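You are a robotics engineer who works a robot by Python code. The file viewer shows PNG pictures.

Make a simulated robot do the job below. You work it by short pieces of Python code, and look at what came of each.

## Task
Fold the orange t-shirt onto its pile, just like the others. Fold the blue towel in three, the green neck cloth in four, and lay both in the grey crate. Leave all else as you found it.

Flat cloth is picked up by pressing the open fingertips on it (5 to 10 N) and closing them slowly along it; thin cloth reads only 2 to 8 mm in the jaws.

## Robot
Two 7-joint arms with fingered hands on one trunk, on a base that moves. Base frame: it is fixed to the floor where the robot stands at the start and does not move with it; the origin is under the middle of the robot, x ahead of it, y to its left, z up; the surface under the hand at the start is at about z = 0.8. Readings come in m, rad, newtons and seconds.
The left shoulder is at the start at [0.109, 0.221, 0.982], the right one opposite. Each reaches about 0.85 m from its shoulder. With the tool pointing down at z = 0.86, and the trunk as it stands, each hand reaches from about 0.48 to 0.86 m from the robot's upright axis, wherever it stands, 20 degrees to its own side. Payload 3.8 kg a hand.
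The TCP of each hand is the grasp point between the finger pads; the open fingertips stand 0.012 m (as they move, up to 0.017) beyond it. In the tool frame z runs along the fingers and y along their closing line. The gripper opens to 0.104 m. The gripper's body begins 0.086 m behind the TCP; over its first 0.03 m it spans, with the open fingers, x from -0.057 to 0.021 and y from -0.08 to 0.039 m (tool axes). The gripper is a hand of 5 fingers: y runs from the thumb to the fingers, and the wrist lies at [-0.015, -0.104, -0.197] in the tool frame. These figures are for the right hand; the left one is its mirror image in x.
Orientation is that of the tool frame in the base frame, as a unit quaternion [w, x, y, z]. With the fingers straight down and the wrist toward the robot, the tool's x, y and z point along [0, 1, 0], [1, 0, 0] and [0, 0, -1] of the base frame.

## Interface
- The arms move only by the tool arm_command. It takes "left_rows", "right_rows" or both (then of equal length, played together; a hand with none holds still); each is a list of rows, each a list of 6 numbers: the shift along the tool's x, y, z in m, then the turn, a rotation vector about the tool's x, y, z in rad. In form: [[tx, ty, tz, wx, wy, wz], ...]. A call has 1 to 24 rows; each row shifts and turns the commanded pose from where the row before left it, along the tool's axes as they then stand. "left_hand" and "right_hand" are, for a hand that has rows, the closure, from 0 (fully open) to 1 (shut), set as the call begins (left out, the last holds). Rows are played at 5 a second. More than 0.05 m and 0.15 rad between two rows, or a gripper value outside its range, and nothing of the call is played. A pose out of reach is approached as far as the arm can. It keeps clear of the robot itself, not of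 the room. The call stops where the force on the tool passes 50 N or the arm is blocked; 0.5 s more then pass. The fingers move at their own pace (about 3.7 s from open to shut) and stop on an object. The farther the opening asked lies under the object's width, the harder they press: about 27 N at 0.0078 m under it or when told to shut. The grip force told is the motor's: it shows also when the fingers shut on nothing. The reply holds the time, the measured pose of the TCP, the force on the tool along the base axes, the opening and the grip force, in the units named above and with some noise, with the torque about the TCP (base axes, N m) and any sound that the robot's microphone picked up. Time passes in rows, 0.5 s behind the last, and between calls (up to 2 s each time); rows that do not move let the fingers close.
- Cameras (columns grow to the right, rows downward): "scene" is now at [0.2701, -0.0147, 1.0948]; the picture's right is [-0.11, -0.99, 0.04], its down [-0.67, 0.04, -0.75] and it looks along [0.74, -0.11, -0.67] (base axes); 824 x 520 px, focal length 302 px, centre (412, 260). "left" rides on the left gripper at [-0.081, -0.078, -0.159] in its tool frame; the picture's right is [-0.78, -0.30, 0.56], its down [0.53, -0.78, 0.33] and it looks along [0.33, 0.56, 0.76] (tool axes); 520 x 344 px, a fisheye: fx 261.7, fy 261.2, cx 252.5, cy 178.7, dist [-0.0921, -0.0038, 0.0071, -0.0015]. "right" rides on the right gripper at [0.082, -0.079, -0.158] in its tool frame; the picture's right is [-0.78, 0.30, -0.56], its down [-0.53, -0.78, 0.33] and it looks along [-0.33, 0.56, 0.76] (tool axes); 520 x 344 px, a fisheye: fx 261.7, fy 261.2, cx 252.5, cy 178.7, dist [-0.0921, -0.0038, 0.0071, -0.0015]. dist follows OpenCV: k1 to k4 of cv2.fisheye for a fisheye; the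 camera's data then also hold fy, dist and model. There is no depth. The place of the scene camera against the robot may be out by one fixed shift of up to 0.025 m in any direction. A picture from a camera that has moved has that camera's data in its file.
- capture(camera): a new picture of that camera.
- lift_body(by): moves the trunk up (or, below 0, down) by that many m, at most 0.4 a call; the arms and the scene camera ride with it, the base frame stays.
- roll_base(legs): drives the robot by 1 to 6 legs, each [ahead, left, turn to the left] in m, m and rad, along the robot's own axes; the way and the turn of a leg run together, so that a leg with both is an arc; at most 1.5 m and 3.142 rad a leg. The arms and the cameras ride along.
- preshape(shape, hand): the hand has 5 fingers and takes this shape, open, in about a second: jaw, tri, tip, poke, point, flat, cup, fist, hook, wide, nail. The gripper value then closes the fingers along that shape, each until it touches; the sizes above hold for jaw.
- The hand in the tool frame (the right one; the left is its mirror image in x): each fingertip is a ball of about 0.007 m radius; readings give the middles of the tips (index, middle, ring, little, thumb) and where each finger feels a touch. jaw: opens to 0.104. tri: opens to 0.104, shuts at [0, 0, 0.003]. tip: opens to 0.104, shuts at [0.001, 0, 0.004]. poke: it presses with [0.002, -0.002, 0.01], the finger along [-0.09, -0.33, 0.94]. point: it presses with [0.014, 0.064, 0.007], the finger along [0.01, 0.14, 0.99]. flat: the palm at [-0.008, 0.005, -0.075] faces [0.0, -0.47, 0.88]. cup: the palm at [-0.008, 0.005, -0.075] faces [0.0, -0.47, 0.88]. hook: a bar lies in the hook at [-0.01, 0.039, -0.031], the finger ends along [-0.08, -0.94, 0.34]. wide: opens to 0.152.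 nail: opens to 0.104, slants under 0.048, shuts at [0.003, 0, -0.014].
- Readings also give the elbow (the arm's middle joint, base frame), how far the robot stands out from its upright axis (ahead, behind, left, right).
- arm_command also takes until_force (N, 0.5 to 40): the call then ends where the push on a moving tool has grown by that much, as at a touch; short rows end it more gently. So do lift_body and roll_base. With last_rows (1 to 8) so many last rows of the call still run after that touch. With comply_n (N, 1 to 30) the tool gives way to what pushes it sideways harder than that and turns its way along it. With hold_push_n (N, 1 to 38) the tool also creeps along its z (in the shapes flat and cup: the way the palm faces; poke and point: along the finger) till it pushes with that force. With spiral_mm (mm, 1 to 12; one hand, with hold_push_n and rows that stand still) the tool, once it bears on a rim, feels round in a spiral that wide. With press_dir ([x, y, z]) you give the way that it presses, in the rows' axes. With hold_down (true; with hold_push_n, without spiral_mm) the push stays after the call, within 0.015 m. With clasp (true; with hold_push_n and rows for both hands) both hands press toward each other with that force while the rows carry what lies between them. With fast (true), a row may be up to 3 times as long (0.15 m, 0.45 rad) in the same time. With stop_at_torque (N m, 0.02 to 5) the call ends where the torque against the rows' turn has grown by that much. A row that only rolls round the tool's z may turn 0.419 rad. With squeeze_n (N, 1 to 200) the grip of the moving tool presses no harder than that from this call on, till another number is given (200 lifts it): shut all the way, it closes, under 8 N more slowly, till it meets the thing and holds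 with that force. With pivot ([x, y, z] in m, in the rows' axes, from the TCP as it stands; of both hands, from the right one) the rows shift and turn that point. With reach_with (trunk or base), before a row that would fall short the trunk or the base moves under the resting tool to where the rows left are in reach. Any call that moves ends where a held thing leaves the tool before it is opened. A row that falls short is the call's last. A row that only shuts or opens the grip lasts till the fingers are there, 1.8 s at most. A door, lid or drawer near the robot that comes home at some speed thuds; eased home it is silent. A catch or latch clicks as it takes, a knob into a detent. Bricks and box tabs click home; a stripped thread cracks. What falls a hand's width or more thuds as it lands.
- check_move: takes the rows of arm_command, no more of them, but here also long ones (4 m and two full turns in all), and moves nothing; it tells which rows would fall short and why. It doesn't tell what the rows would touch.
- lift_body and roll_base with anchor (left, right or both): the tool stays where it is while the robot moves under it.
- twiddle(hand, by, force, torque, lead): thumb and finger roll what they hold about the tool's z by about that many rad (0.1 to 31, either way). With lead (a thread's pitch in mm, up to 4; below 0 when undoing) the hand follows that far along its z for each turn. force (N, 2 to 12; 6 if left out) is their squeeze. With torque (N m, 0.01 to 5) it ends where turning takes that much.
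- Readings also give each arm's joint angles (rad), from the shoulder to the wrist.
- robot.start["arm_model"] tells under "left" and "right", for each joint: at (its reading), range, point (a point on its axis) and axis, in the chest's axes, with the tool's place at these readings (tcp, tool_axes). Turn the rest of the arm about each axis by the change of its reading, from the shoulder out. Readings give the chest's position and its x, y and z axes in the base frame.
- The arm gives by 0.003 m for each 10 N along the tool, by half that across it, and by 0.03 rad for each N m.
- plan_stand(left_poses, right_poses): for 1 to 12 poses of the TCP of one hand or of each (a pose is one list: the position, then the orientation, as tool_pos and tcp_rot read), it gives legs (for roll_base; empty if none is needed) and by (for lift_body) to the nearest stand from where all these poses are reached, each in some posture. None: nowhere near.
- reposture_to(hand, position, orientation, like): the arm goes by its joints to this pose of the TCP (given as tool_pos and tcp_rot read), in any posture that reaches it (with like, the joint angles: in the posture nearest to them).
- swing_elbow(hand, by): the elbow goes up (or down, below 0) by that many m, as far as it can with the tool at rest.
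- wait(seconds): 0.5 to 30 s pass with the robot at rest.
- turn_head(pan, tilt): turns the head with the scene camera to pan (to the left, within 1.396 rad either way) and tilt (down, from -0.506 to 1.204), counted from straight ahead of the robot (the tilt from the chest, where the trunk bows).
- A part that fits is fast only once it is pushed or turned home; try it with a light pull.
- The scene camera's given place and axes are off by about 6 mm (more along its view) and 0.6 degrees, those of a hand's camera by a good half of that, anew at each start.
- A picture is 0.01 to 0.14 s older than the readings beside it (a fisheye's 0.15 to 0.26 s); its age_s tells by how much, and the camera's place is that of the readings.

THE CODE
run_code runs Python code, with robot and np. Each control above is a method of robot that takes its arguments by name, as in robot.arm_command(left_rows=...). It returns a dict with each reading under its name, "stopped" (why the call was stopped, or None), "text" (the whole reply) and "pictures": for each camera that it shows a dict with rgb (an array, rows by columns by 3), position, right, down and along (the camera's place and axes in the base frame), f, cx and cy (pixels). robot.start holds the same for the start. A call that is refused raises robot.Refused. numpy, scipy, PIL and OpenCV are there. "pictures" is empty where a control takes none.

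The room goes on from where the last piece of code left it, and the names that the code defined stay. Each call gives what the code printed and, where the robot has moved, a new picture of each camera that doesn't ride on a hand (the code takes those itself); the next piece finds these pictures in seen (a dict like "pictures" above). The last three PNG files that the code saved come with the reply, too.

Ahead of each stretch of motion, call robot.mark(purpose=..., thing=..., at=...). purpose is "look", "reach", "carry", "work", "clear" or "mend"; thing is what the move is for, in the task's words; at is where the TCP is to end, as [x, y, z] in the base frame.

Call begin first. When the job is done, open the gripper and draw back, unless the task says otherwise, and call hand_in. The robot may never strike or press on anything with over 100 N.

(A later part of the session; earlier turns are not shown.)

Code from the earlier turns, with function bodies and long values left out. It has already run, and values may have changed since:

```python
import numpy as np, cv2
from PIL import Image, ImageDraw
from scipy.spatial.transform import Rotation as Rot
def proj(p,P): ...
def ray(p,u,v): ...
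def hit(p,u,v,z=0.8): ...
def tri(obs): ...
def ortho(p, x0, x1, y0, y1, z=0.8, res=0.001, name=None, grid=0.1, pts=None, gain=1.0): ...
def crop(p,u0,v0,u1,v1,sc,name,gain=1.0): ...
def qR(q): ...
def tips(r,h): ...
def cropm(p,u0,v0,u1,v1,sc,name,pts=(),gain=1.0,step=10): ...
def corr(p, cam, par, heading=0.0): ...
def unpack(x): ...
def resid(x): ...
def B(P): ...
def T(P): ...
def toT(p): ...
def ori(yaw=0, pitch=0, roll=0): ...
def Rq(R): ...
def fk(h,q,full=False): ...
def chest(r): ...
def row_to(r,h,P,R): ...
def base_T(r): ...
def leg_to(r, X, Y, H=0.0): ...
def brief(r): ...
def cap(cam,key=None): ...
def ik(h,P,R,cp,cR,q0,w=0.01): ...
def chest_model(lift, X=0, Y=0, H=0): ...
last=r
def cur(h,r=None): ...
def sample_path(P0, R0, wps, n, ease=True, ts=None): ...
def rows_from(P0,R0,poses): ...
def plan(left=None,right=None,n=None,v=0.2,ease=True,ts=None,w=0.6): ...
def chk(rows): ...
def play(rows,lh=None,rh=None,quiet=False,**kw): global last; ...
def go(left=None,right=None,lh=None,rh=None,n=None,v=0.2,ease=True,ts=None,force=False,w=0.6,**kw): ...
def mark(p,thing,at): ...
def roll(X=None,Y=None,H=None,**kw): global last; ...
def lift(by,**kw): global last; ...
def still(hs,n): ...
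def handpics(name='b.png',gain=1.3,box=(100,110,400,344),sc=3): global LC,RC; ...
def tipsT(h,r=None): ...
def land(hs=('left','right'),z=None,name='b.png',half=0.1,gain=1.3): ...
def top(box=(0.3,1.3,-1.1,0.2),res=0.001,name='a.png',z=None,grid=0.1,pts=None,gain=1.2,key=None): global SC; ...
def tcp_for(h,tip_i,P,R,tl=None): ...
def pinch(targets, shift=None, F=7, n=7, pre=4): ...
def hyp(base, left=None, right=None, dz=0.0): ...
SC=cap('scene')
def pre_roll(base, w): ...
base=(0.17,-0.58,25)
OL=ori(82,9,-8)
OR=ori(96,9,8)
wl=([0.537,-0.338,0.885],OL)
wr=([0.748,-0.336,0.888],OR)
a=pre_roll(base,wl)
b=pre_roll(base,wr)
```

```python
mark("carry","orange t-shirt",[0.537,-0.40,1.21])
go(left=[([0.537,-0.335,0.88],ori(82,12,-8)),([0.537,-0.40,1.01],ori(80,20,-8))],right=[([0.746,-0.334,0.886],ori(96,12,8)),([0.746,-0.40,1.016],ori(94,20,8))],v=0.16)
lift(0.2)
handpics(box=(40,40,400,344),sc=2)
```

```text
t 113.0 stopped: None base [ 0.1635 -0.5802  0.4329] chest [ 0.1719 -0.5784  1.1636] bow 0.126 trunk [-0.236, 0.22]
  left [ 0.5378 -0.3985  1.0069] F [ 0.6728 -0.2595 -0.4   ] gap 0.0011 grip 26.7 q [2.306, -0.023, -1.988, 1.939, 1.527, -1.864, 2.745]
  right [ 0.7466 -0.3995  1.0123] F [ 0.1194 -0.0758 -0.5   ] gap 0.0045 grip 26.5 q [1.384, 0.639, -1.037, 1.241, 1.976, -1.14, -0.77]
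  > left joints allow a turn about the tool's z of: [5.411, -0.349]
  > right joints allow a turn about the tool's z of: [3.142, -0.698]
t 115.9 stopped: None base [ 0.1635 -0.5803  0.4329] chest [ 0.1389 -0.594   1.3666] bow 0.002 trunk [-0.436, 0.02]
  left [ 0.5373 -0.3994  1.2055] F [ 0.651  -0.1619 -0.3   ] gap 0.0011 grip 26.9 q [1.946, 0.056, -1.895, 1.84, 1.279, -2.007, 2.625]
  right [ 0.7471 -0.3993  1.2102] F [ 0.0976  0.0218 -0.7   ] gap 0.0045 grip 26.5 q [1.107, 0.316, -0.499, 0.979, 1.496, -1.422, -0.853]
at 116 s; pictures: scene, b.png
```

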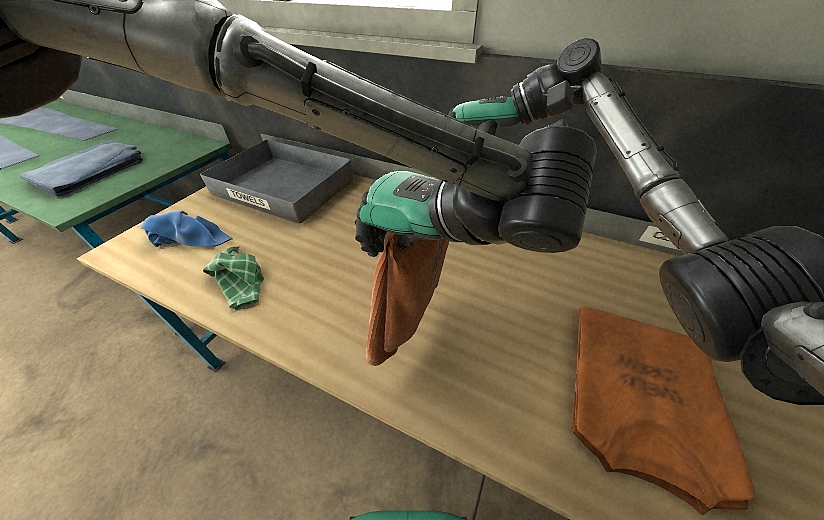

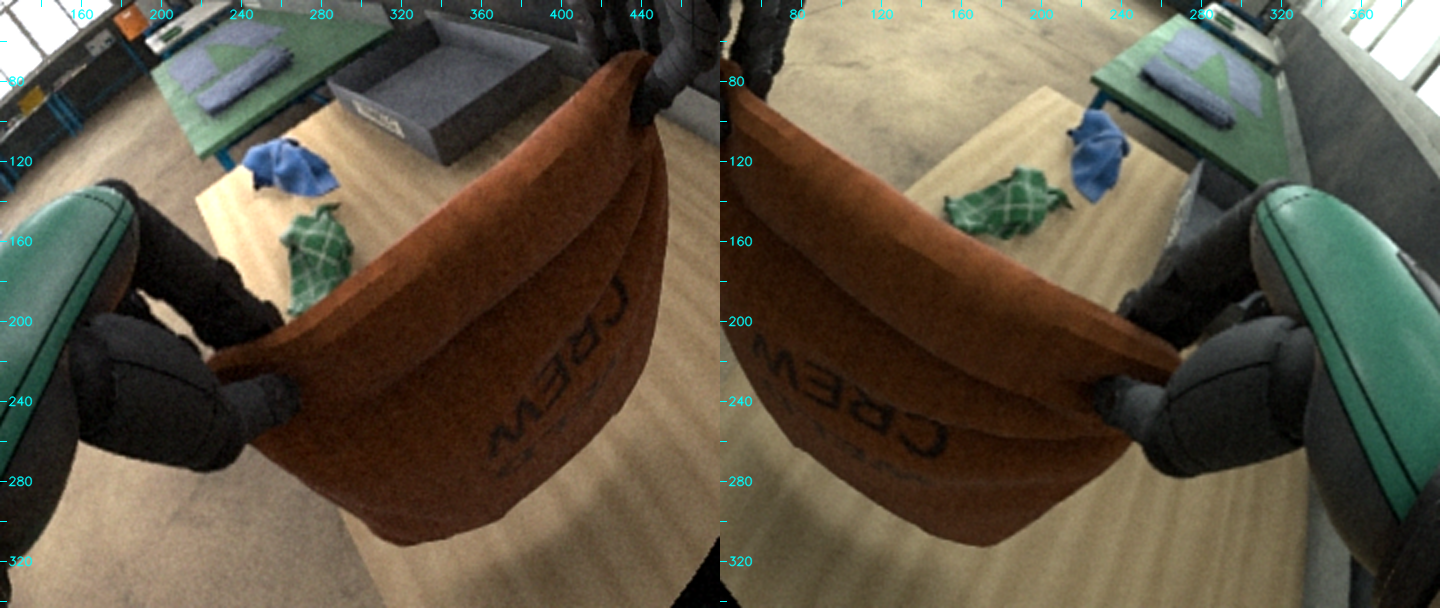

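```python
def orbit(c0,c1,ang,extra=None,k=6):
    out={}
    for h in('left','right'):
        P,R=cur(h); W=[]
        for i in range(1,k+1):
            u=i/k; Q=Rot.from_euler('z',ang*u,degrees=True)
            Rn=Q*R
            if extra: Rn=Rn*Rot.from_rotvec(u*extra[h])
            W.append((np.array(c0)+(np.array(c1)-c0)*u+Q.apply(P-c0),Rn))
        out[h]=W
    return out
base=(0.17,-0.888,0)
c0_=(cur('left')[0]+cur('right')[0])/2
c1_,_=pre_roll(base,([0.55,-0.892,c0_[2]],ori()))
ang=-88+np.degrees(base_T(last)[2])
Q=Rot.from_euler('z',ang,degrees=True)
tgt={'left':pre_roll(base,([0,0,0],ori(-6,0,-8)))[1],'right':pre_roll(base,([0,0,0],ori(10,0,8)))[1]}
ex={h:((Q*cur(h)[1]).inv()*tgt[h]).as_rotvec() for h in tgt}
W=orbit(c0_,c1_,ang,ex)
print(ang,c1_,chk(plan(W['left'],W['right'],v=0.15,w=0.5)))
go(W['left'],W['right'],v=0.15,w=0.5)
roll(base[0],base[1],0)
_=top(box=(0.35,1.05,-1.3,-0.5),z=0.832,res=0.0008,grid=0.05)
```

```text
-63.195998963713464 [ 0.5101 -0.4245  1.2079] every row is in reach
t 119.8 stopped: None base [ 0.1635 -0.5802  0.4329] chest [ 0.1383 -0.594   1.3666] bow 0.002 trunk [-0.436, 0.02]
  left [ 0.4625 -0.3311  1.207 ] F [ 0.5431 -0.5959 -0.7   ] gap 0.0011 grip 26.9 q [2.136, 1.044, -2.007, 2.426, 1.171, -1.108, 1.445]
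  right [ 0.5573 -0.5178  1.212 ] F [-0.0987  0.9001 -0.8   ] gap 0.0008 grip 27.6 q [0.688, 0.744, -0.525, 2.398, 0.84, -1.742, 0.904]
  > left joints allow a turn about the tool's z of: [4.014, -2.443]
  > right joints allow a turn about the tool's z of: [1.92, -4.014]
t 122.8 stopped: None base [ 0.1715 -0.8923 -0.0001] chest [ 0.1422 -0.8915  1.3666] bow 0.001 trunk [-0.436, 0.02]
  left [ 0.5475 -0.7906  1.207 ] F [ 0.186  -1.2905 -0.5   ] gap 0.001 grip 26.5 q [2.135, 1.044, -2.007, 2.426, 1.168, -1.108, 1.449]
  right [ 0.5536 -1.0006  1.2118] F [ 0.1607  1.5729 -0.5   ] gap 0.0006 grip 26.8 q [0.689, 0.744, -0.527, 2.396, 0.841, -1.745, 0.901]
at 123 s; pictures: scene, a.png
```

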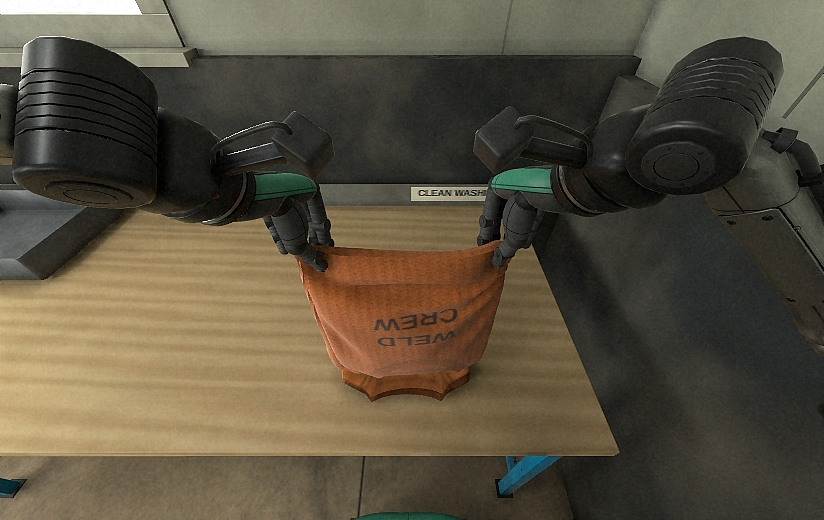

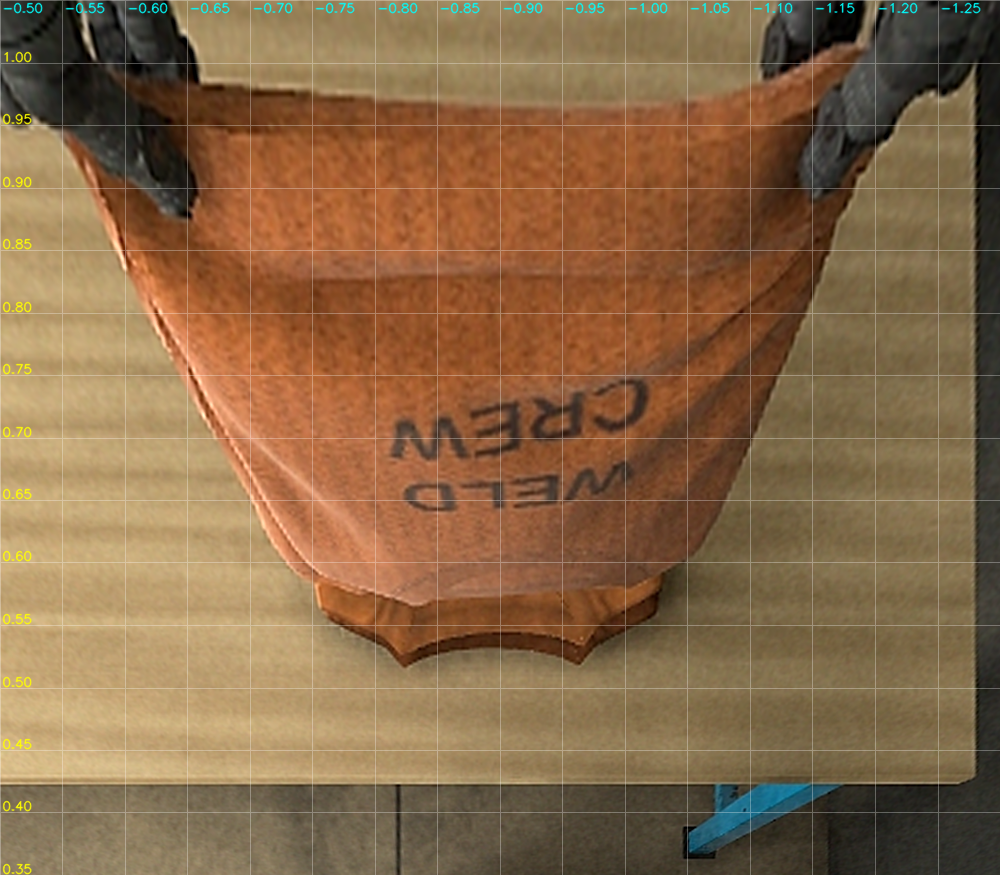

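```python
LC=cap('left');RC=cap('right')
a=cropm(LC,240,160,520,344,3,None,gain=1.8,step=20);b=cropm(RC,0,160,280,344,3,None,gain=1.8,step=20)
Image.fromarray(np.hstack([a,b])).save('b.png')
cropm(SC,310,320,510,410,6,'a.png',gain=1.2);
```

```text
at 124 s; pictures: b.png, a.png
```

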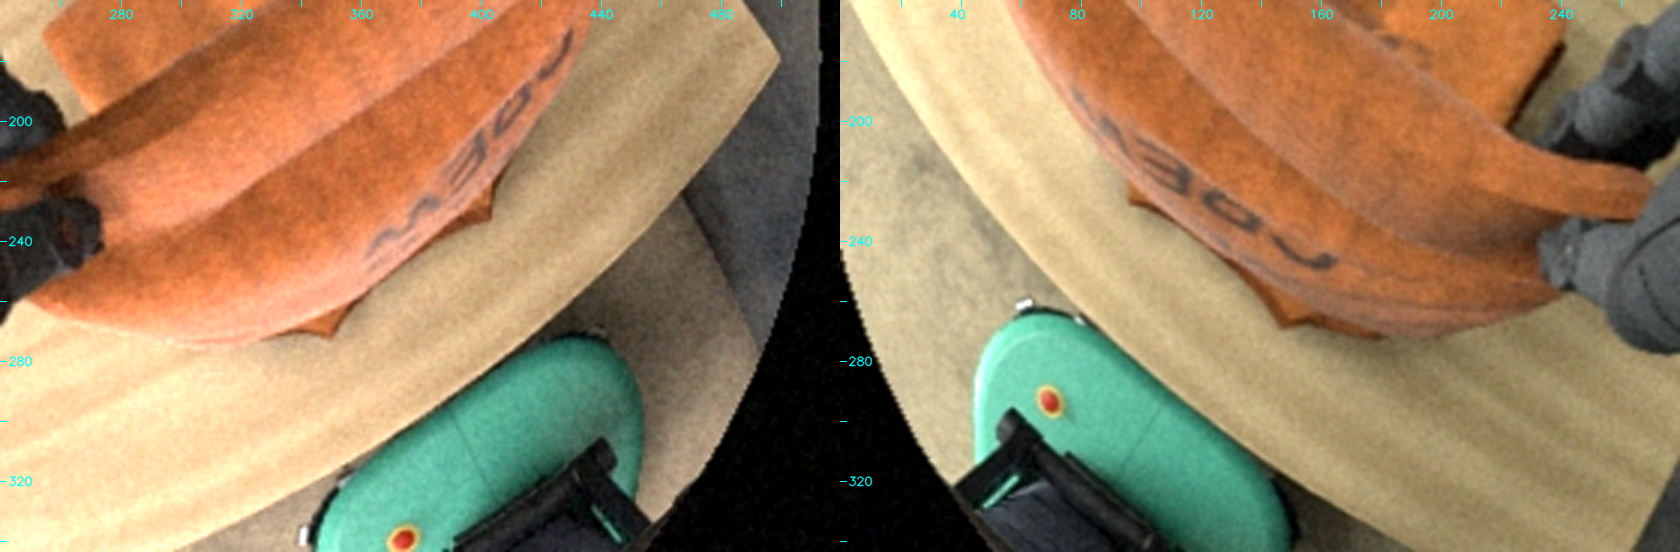

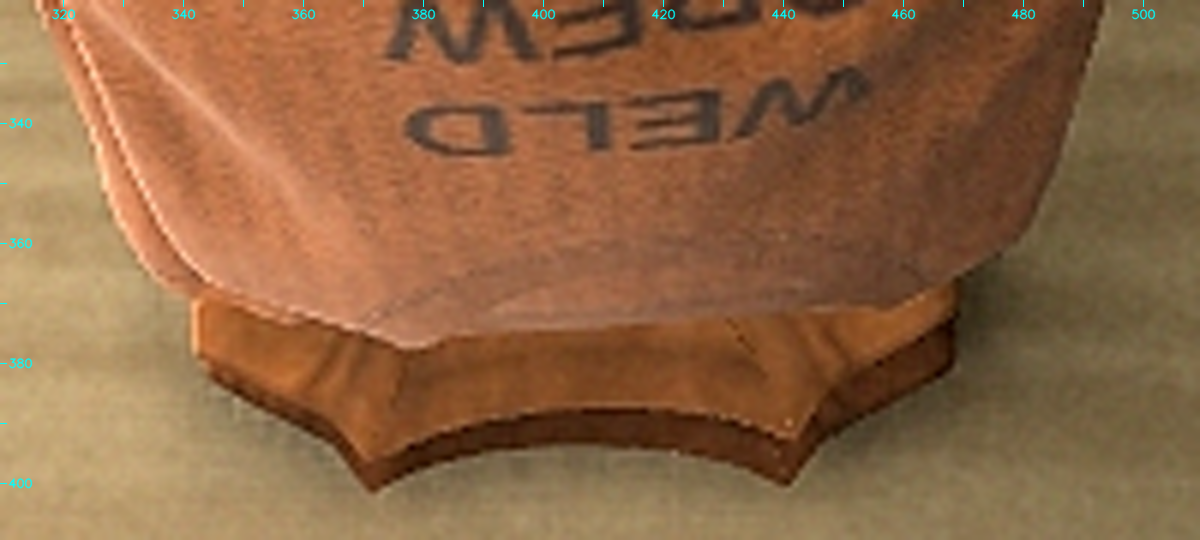

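```python
def both(X,z,pitch,yc=-0.893,dx=0.003,sp=0.2095,dz=0.005):
    return ([X-dx,yc+sp/2,z],ori(-6,pitch,-8)),([X+dx,yc-sp/2,z+dz],ori(10,pitch,8))
pts=[both(0.525,1.185,-8,dx=-0.002),both(0.518,1.148,-12,dx=-0.003),both(0.555,1.128,-13,dx=-0.002),both(0.61,1.108,-15,yc=-0.891,dx=0),both(0.675,1.075,-17,yc=-0.888),both(0.73,1.03,-18,yc=-0.886)]
mark("carry","orange t-shirt",[0.86,-0.775,0.865])
go([p[0] for p in pts],[p[1] for p in pts],v=0.13)
_=top(box=(0.35,1.05,-1.3,-0.5),z=0.835,res=0.0008,grid=0.05)
handpics(box=(0,100,360,344),sc=2)
```

```text
t 127.8 stopped: None base [ 0.1715 -0.8921 -0.0001] chest [ 0.1431 -0.8901  1.3667] bow 0.002 trunk [-0.436, 0.02]
  left [ 0.7263 -0.7803  1.0288] F [ 0.1745 -0.7807 -0.5   ] gap 0.0008 grip 26.5 q [1.613, 0.529, -2.002, 1.314, 1.581, -0.852, 0.78]
  right [ 0.7338 -0.9888  1.0343] F [ 0.0425  0.7268 -0.3   ] gap 0.0006 grip 26.5 q [0.902, 0.356, -0.799, 1.253, 0.789, -1.407, 0.454]
  > left joints allow a turn about the tool's z of: [1.222, -1.396]
  > right joints allow a turn about the tool's z of: [1.396, -1.047]
at 128 s; pictures: scene, a.png, b.png
```

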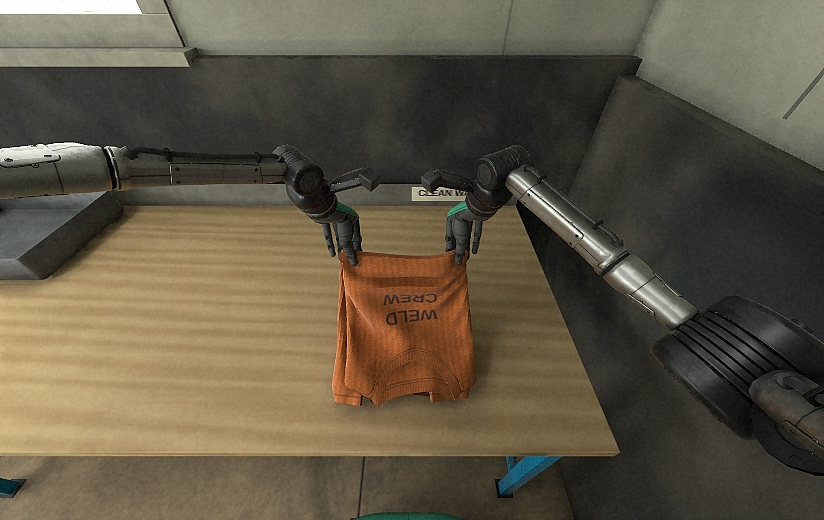

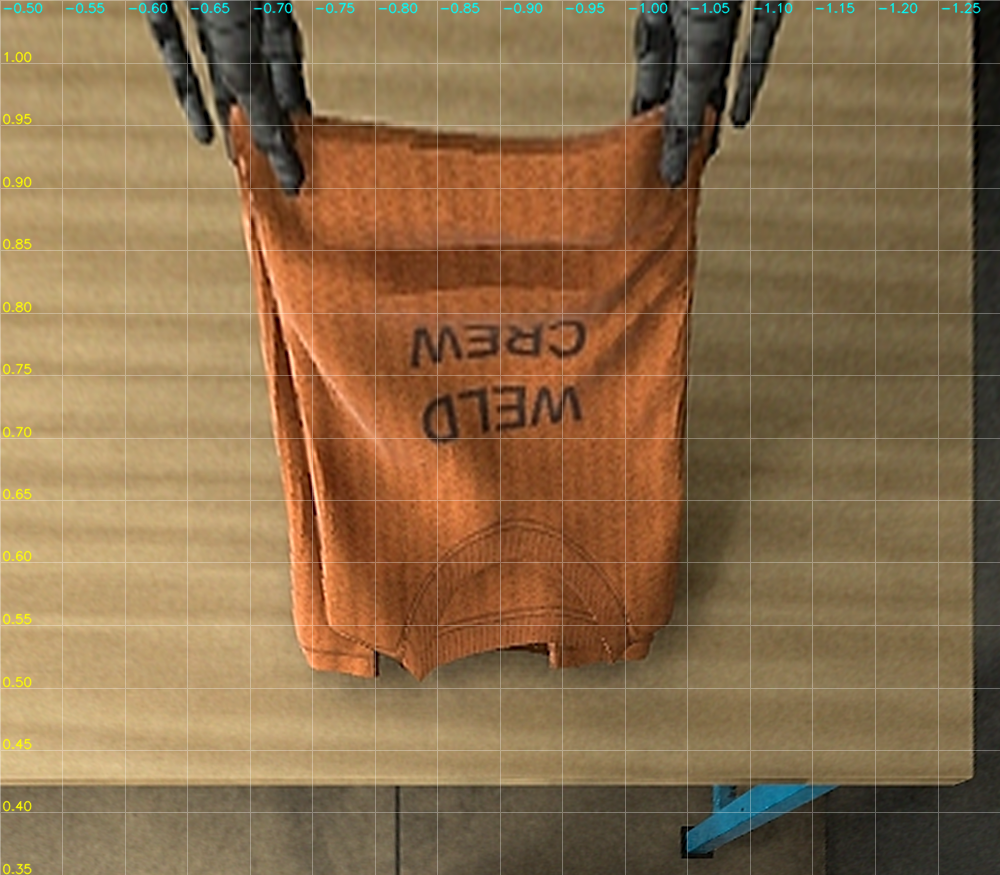

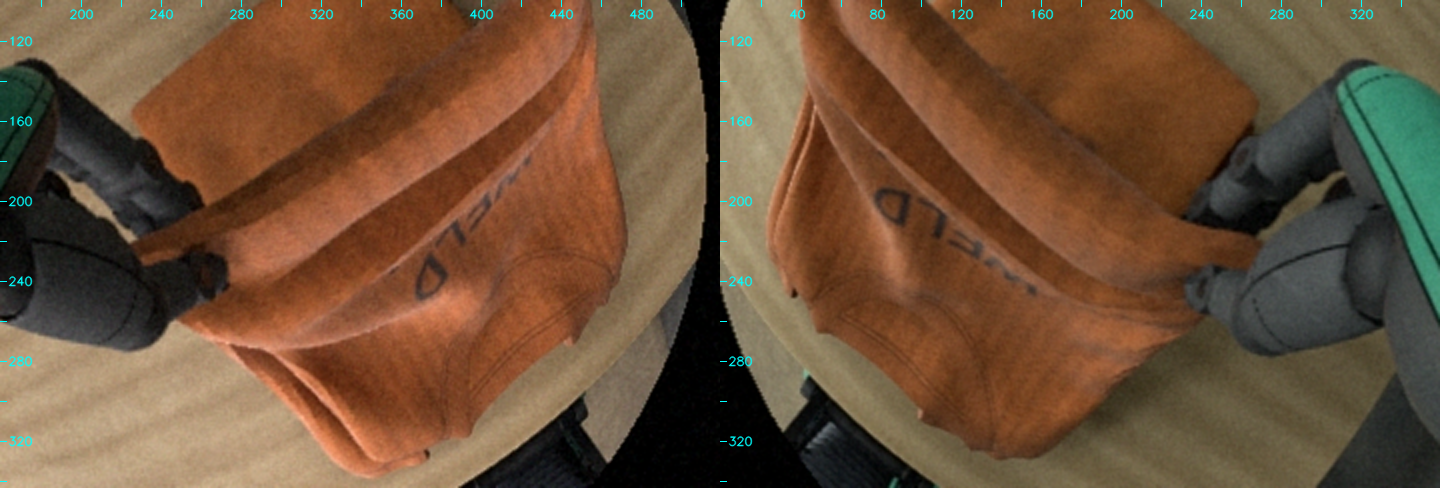

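```python
lift(-0.22,anchor='both')
pts=[both(0.785,0.98,-22,yc=-0.884),both(0.83,0.92,-26,yc=-0.882),both(0.858,0.868,-30,yc=-0.880)]
print(chk(plan([p[0] for p in pts],[p[1] for p in pts],v=0.13)))
go([p[0] for p in pts],[p[1] for p in pts],v=0.13)
_=top(box=(0.35,1.05,-1.3,-0.5),z=0.845,res=0.0008,grid=0.05)
handpics(box=(0,100,360,344),sc=2)
```

```text
t 131.9 stopped: None base [ 0.1716 -0.892  -0.0001] chest [ 0.1861 -0.8901  1.1448] bow 0.147 trunk [-0.216, 0.24]
  left [ 0.7273 -0.7805  1.0311] F [ 0.4673 -0.7153 -0.4   ] gap 0.0008 grip 26.9 q [2.147, 0.681, -1.836, 1.559, 1.758, -1.26, 0.819]
  right [ 0.7343 -0.989   1.0364] F [-0.0115  0.5098 -0.7   ] gap 0.0006 grip 26.5 q [1.339, 0.358, -0.641, 1.489, 0.929, -1.915, 0.597]
left hand would fall short: row 10, 11 (row 10: the arm is stretched; short by 0.016 m and 0.017 rad; the last pose is in reach with the trunk moved by -0.05 m; with reach_with the robot looks for a place from which the rows are in reach)
right hand would fall short: row 9, 10, 11 (row 9: the arm is stretched; short by 0.016 m and 0.017 rad; the last pose is in reach with the trunk moved by -0.1 m; with reach_with the robot looks for a place from which the rows are in reach)
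NOT MOVED: left hand would fall short: row 10, 11 (row 10: the arm is stretched; short by 0.016 m and 0.017 rad; the last pose is in reach with the trunk moved by -0.05 m; with reach_with the robot looks for a place from which the rows are in reach)
right hand would fall short: row 9, 10, 11 (row 9: the arm is stretched; short by 0.016 m and 0.017 rad; the last pose is in reach with the trunk moved by -0.1 m; with reach_with the robot looks for a place from which the rows are in reach)
Traceback (most recent call last):
  File "code53", line 5, in <module>
    go([p[0] for p in pts],[p[1] for p in pts],v=0.13)
    ~~^^^^^^^^^^^^^^^^^^^^^^^^^^^^^^^^^^^^^^^^^^^^^^^^
  File "code13", line 66, in go
    print('NOT MOVED:',t); raise RuntimeError('reach')
                           ^^^^^^^^^^^^^^^^^^^^^^^^^^^
RuntimeError: reach
at 132 s; pictures: scene
```

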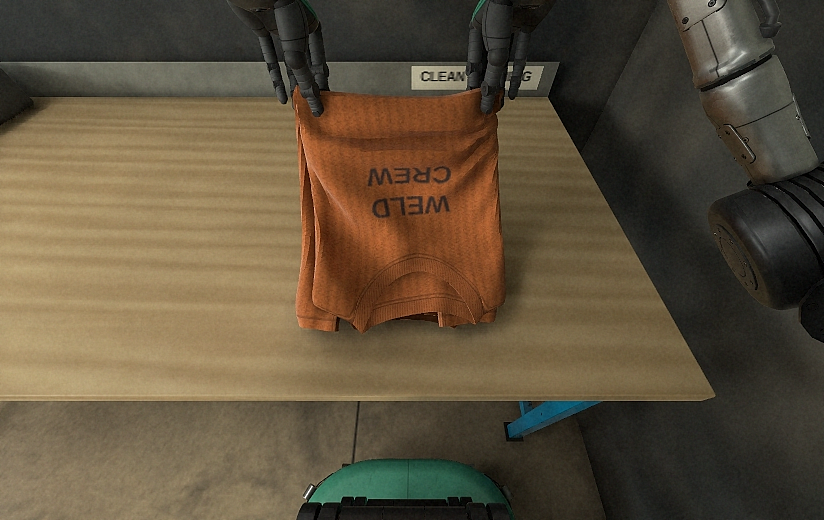

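```python
p=both(0.745,0.985,-22,yc=-0.884)
go([p[0]],[p[1]],v=0.13,quiet=True)
roll(X=0.221)
pts=[both(0.832,0.92,-26,yc=-0.882),both(0.858,0.868,-30,yc=-0.880)]
go([p[0] for p in pts],[p[1] for p in pts],v=0.13)
_=top(box=(0.35,1.05,-1.3,-0.5),z=0.845,res=0.0008,grid=0.05)
handpics(box=(0,100,360,344),sc=2)
```

```text
t 134.3 stopped: None base [ 0.2209 -0.8916 -0.0071] chest [ 0.2337 -0.8905  1.1432] bow 0.147 trunk [-0.216, 0.24]
  left [ 0.7893 -0.7794  0.9848] F [-0.1183 -0.8462 -0.2   ] gap 0.001 grip 27.0 q [2.054, 0.623, -1.859, 1.452, 1.765, -1.237, 0.764]
  right [ 0.7948 -0.9886  0.9903] F [-0.1745  0.7807 -0.3   ] gap 0.0006 grip 27.1 q [1.337, 0.368, -0.74, 1.379, 0.974, -1.827, 0.567]
t 136.2 stopped: None base [ 0.2211 -0.8916 -0.0071] chest [ 0.236  -0.8905  1.1431] bow 0.148 trunk [-0.216, 0.24]
  left [ 0.8563 -0.7753  0.8668] F [-0.5408 -1.248   0.1   ] gap 0.001 grip 26.9 q [1.747, 0.284, -1.852, 0.763, 1.859, -1.246, 0.414]
  right [ 0.8625 -0.9846  0.8715] F [-0.3479  0.6395  0.5   ] gap 0.0005 grip 27.1 q [1.429, 0.091, -0.826, 0.606, 0.902, -1.552, 0.257]
  > left joints allow a turn about the tool's z of: [0.524, -0.698]
  > right joints allow a turn about the tool's z of: [0.524, -0.349]
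at 136 s; pictures: scene, a.png, b.png
```

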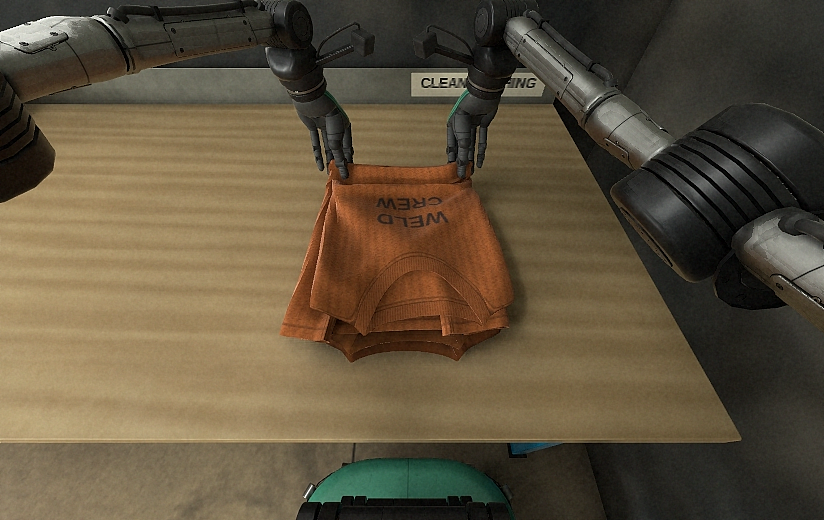

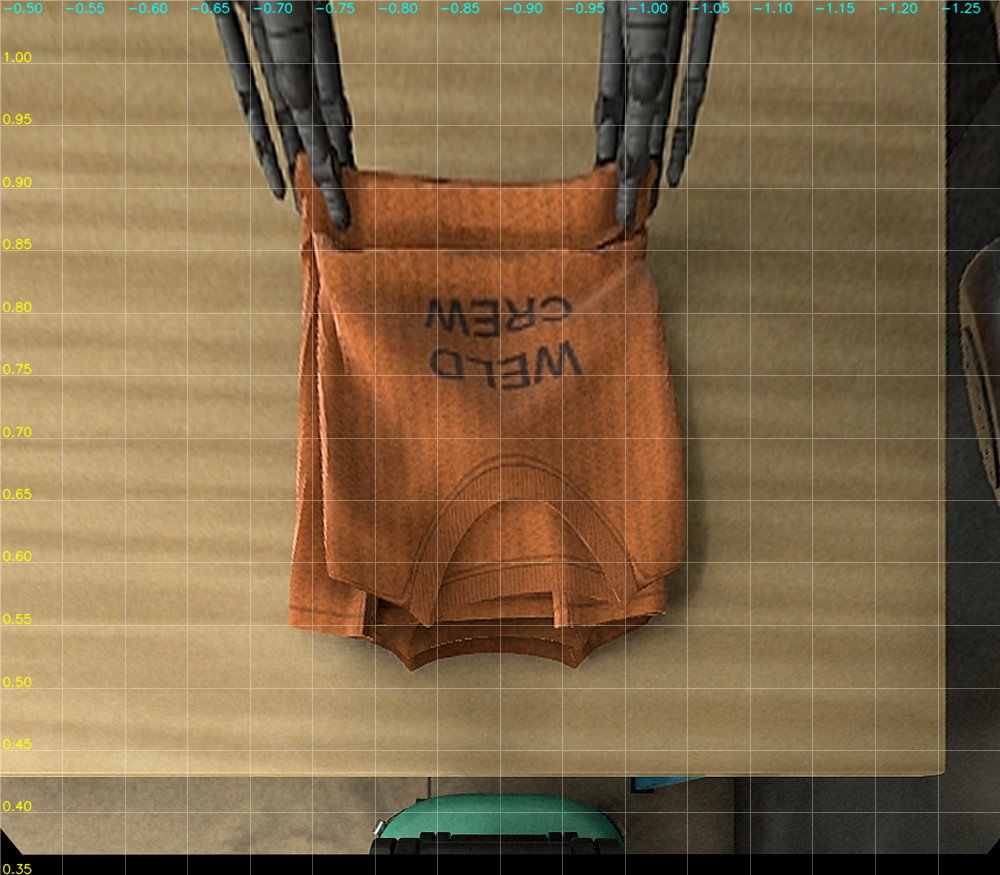

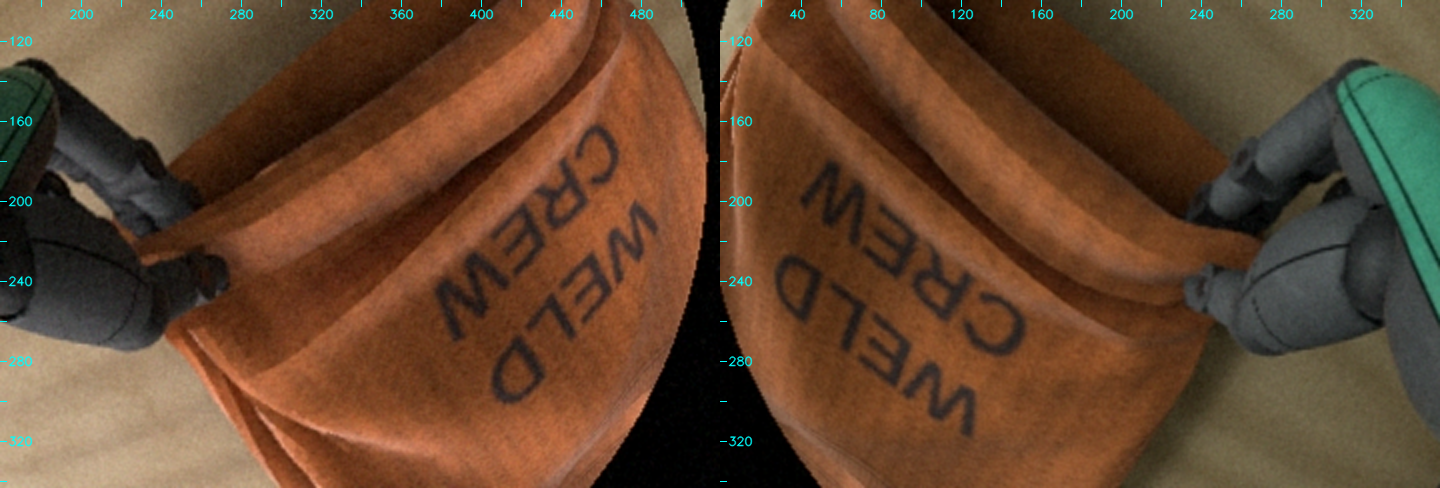

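```python
mark("clear","orange t-shirt",[0.90,-0.77,0.93])
pts=[both(0.858,0.870,-27,yc=-0.880),both(0.872,0.872,-16,yc=-0.880),both(0.905,0.878,-4,yc=-0.880),both(0.915,0.93,0,yc=-0.880,sp=0.24)]
go([p[0] for p in pts],[p[1] for p in pts],n=15,ts=[0.27,0.5,0.76,1.0],ease=False,lh=0.55,rh=0.55)
_=top(box=(0.35,1.05,-1.3,-0.5),z=0.845,res=0.0008,grid=0.05)
handpics(box=(0,100,360,344),sc=2)
```

```text
t 139.9 stopped: None base [ 0.2211 -0.8916 -0.0071] chest [ 0.2359 -0.8906  1.1429] bow 0.149 trunk [-0.216, 0.24]
  left [ 0.9123 -0.7602  0.9307] F [ 0.3146 -0.0321  0.2   ] gap 0.0477 grip 0.0 q [1.923, 0.559, -1.937, 1.248, 1.504, -0.782, 0.737]
  right [ 0.9178 -1.0006  0.9361] F [ 0.   0.  -0.1] gap 0.0474 grip 0.0 q [1.274, 0.361, -0.777, 1.178, 0.798, -1.26, 0.393]
  > left joints allow a turn about the tool's z of: [1.047, -1.396]
  > right joints allow a turn about the tool's z of: [1.222, -0.873]
at 140 s; pictures: scene, a.png, b.png
```

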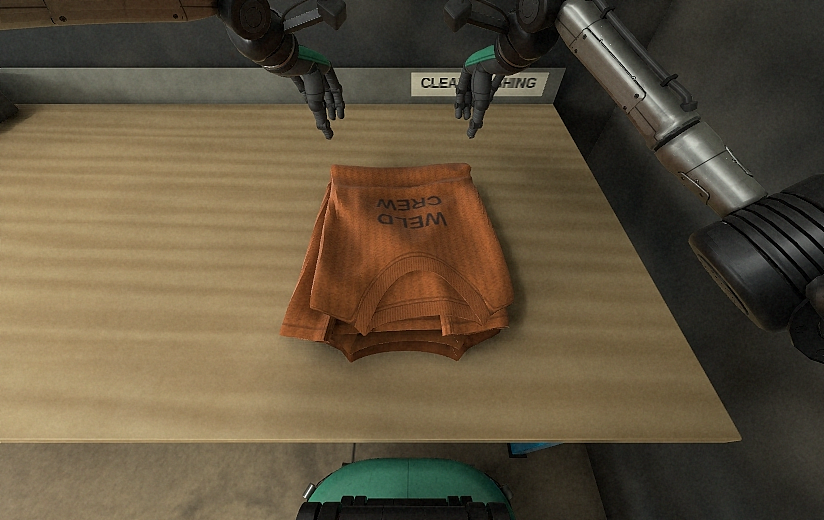

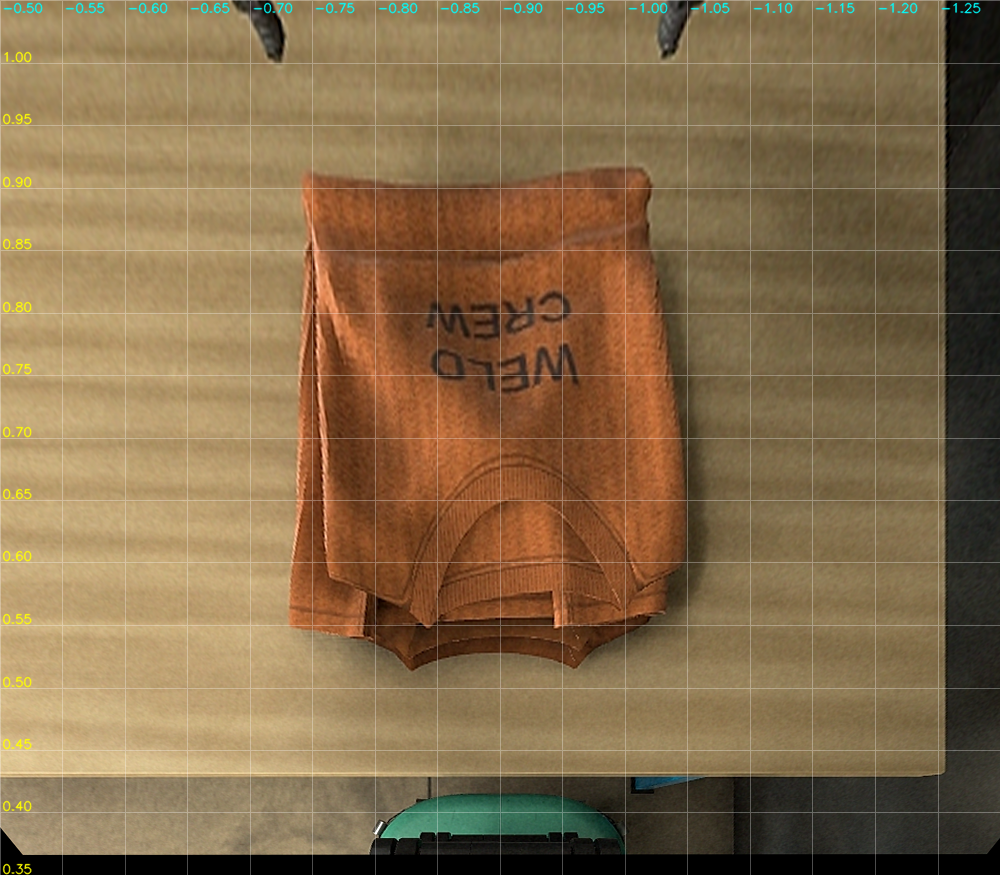

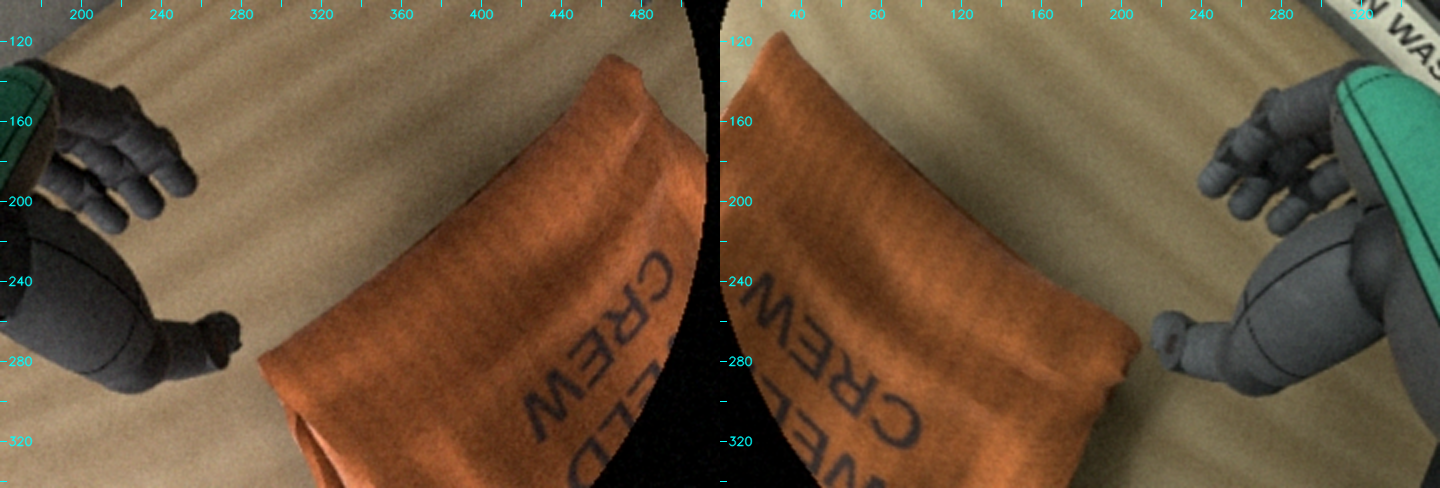

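```python
print(tri([(SC,332,164.5),(LC,288,279),(RC,30,115)]),tri([(SC,470,164.5),(LC,466,127),(RC,210,271)]))
mark("work","orange t-shirt",[0.615,-0.70,0.835])
roll(X=0.12,H=0)
go(left=[([0.68,-0.705,0.915],ori(0,0,-5)),([0.615,-0.695,0.875],ori(0,0,-5))],right=[([0.70,-1.07,0.92],ori(0,0,5)),([0.645,-1.082,0.88],ori(0,0,5))],lh=0.35,rh=0.35,v=0.2)
_=top(box=(0.35,1.05,-1.3,-0.5),z=0.845,res=0.0008,grid=0.05)
handpics(box=(0,0,360,344),sc=2)
```

```text
(array([ 0.878 , -0.75  ,  0.8721]), [array([-2.2, -2. ]), array([-0.5, -1.9]), array([-0.2,  5. ])]) (array([ 0.8942, -1.016 ,  0.8536]), [array([-1.1,  1. ]), array([-0.5, -3.4]), array([-0.9,  1.7])])
t 141.6 stopped: None base [ 0.1216 -0.8875  0.0029] chest [ 0.1361 -0.8913  1.1428] bow 0.15 trunk [-0.216, 0.24]
  left [ 0.8111 -0.7558  0.9294] F [ 0.3364 -0.1297  0.1   ] gap 0.0477 grip 0.1 q [1.922, 0.559, -1.937, 1.248, 1.504, -0.782, 0.735]
  right [ 0.8186 -0.996   0.9345] F [ 0.5534 -0.1837  0.    ] gap 0.0474 grip 0.0 q [1.274, 0.361, -0.777, 1.178, 0.798, -1.26, 0.394]
t 143.6 stopped: None base [ 0.1218 -0.8875  0.0029] chest [ 0.1347 -0.8912  1.1445] bow 0.148 trunk [-0.216, 0.24]
  left [ 0.6145 -0.6948  0.8758] F [ 0.3364 -0.1297  0.2   ] gap 0.0658 grip 0.0 q [2.046, 1.133, -2.142, 2.169, 0.899, -0.92, 1.325]
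  right [ 0.6443 -1.0824  0.8808] F [ 0.3686  0.1848 -0.1   ] gap 0.0654 grip 0.1 q [0.752, 0.909, -0.648, 2.066, 0.703, -1.358, 0.833]
  > left joints allow a turn about the tool's z of: [0.524, -2.094]
  > right joints allow a turn about the tool's z of: [2.094, -3.665]
at 144 s; pictures: scene, a.png, b.png
```

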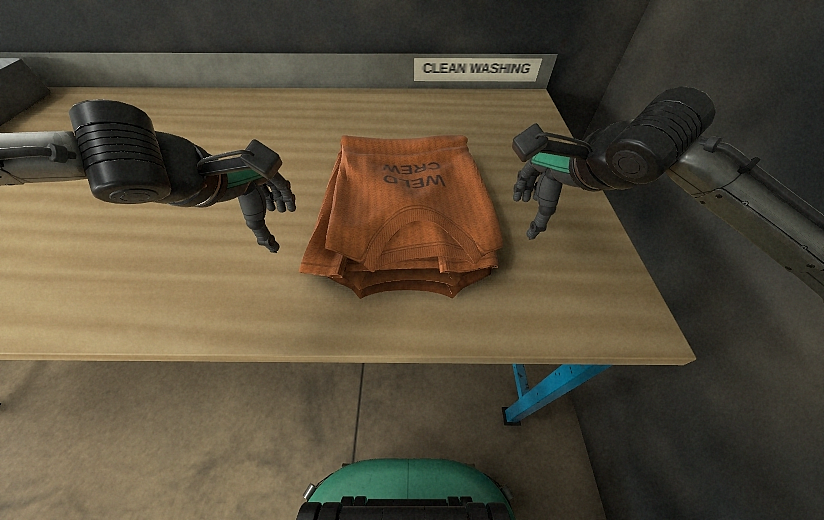

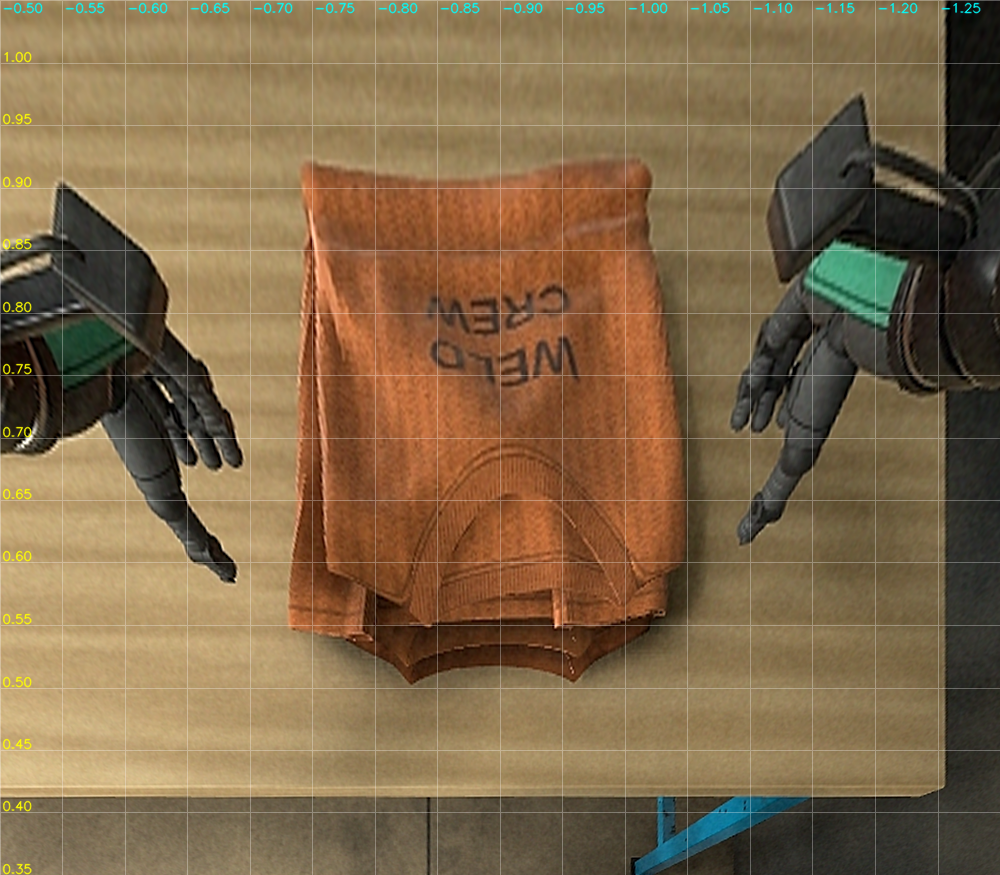

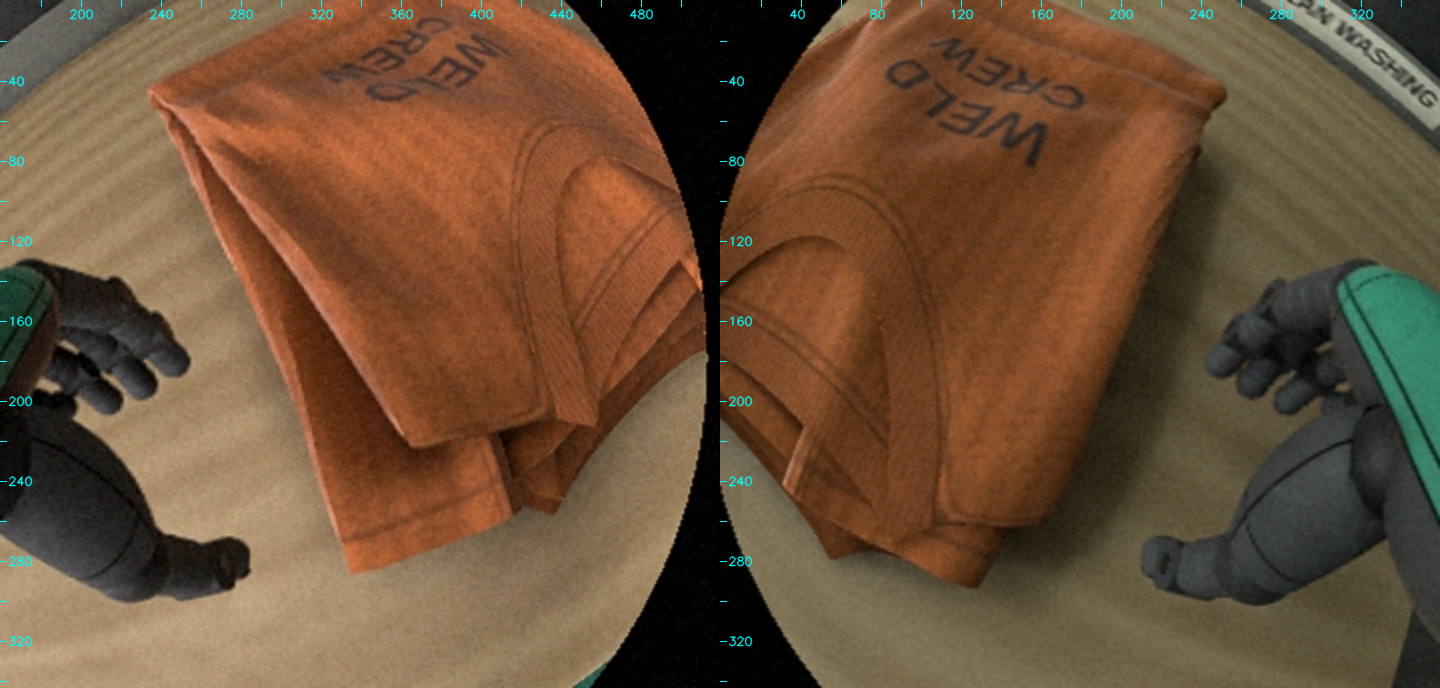

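```python
cropm(SC,290,220,520,310,6,'a.png',gain=1.2)
print('hem L',tri([(SC,300,272.5),(LC,336,286)]))
print('shoulder L',tri([(SC,325.5,247.5),(LC,365,222)]))
print('collar L',tri([(SC,374,273),(LC,457,212)]))
print('shoulder R',tri([(SC,502,249),(RC,161,260)]))
print('hem R',tri([(SC,498,267),(RC,128,293)]))
print('far L',tri([(SC,341,135.5),(LC,234,45)]),'far R',tri([(SC,466,136),(RC,252,43)]))
```

```text
hem L (array([ 0.5515, -0.7281,  0.8357]), [array([-1.3,  0.3]), array([ 1.7, -1.8])])
shoulder L (array([ 0.581 , -0.769 ,  0.8607]), [array([-0.5,  0.3]), array([ 0.5, -1.2])])
collar L (array([ 0.5472, -0.8439,  0.8413]), [array([-0.6,  0.6]), array([ 0.4, -1.6])])
shoulder R (array([ 0.6011, -1.0464,  0.8362]), [array([-1.1, -0.3]), array([1.5, 1.7])])
hem R (array([ 0.5623, -1.0326,  0.8401]), [array([-1.2, -0.3]), array([1.7, 1.9])])
far L (array([ 0.8748, -0.7517,  0.8685]), [array([0.3, 0.8]), array([-0.9, -0.6])]) far R (array([ 0.8679, -1.0107,  0.8755]), [array([ 0.1, -0.5]), array([-0.5,  0.5])])
at 144 s; pictures: a.png
```

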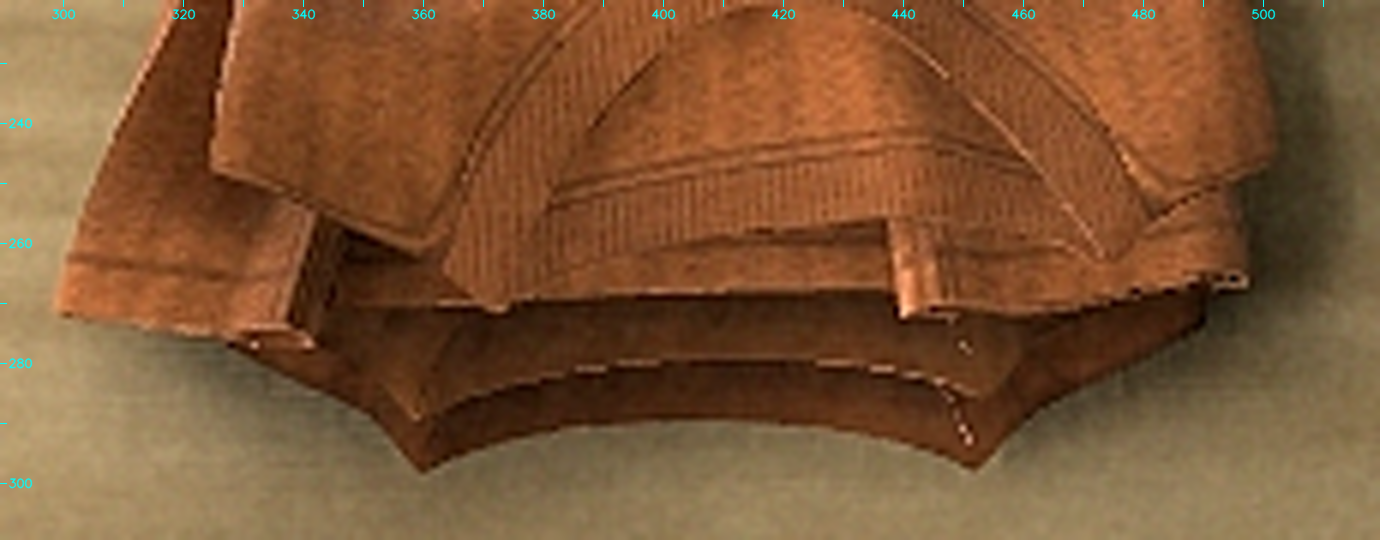

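```python
go(left=[([0.612,-0.70,0.835],None),([0.612,-0.718,0.829],None),([0.612,-0.748,0.829],None)],right=[([0.648,-1.078,0.84],None),([0.648,-1.062,0.834],None),([0.648,-1.034,0.834],None)],n=10,ts=[0.35,0.6,1.0])
_=top(box=(0.35,1.05,-1.3,-0.5),z=0.845,res=0.0008,grid=0.05)
handpics(box=(0,0,360,344),sc=2)
```

```text
t 146.1 stopped: None base [ 0.1218 -0.8875  0.0029] chest [ 0.1345 -0.8907  1.1429] bow 0.149 trunk [-0.216, 0.24]
  left [ 0.6124 -0.7419  0.8283] F [-0.7979 13.6548  2.    ] gap 0.0672 grip 0.1 q [1.902, 0.941, -2.128, 2.124, 0.723, -0.963, 1.585]
  right [ 0.648  -1.0379  0.8338] F [  0.5017 -10.9544   1.8   ] gap 0.0694 grip 0.0 q [0.749, 0.775, -0.77, 1.998, 0.534, -1.344, 0.904]
  > left_touch: [[-0.0044, 0.0397, 0.0044], -, -, -, -]
  > right_touch: [[0.0086, 0.04, 0.0034], -, -, -, [0.0025, -0.0423, 0.004]]
  > left joints allow a turn about the tool's z of: [0.698, -1.92]
  > right joints allow a turn about the tool's z of: [2.094, -3.665]
at 147 s; pictures: scene, a.png, b.png
```

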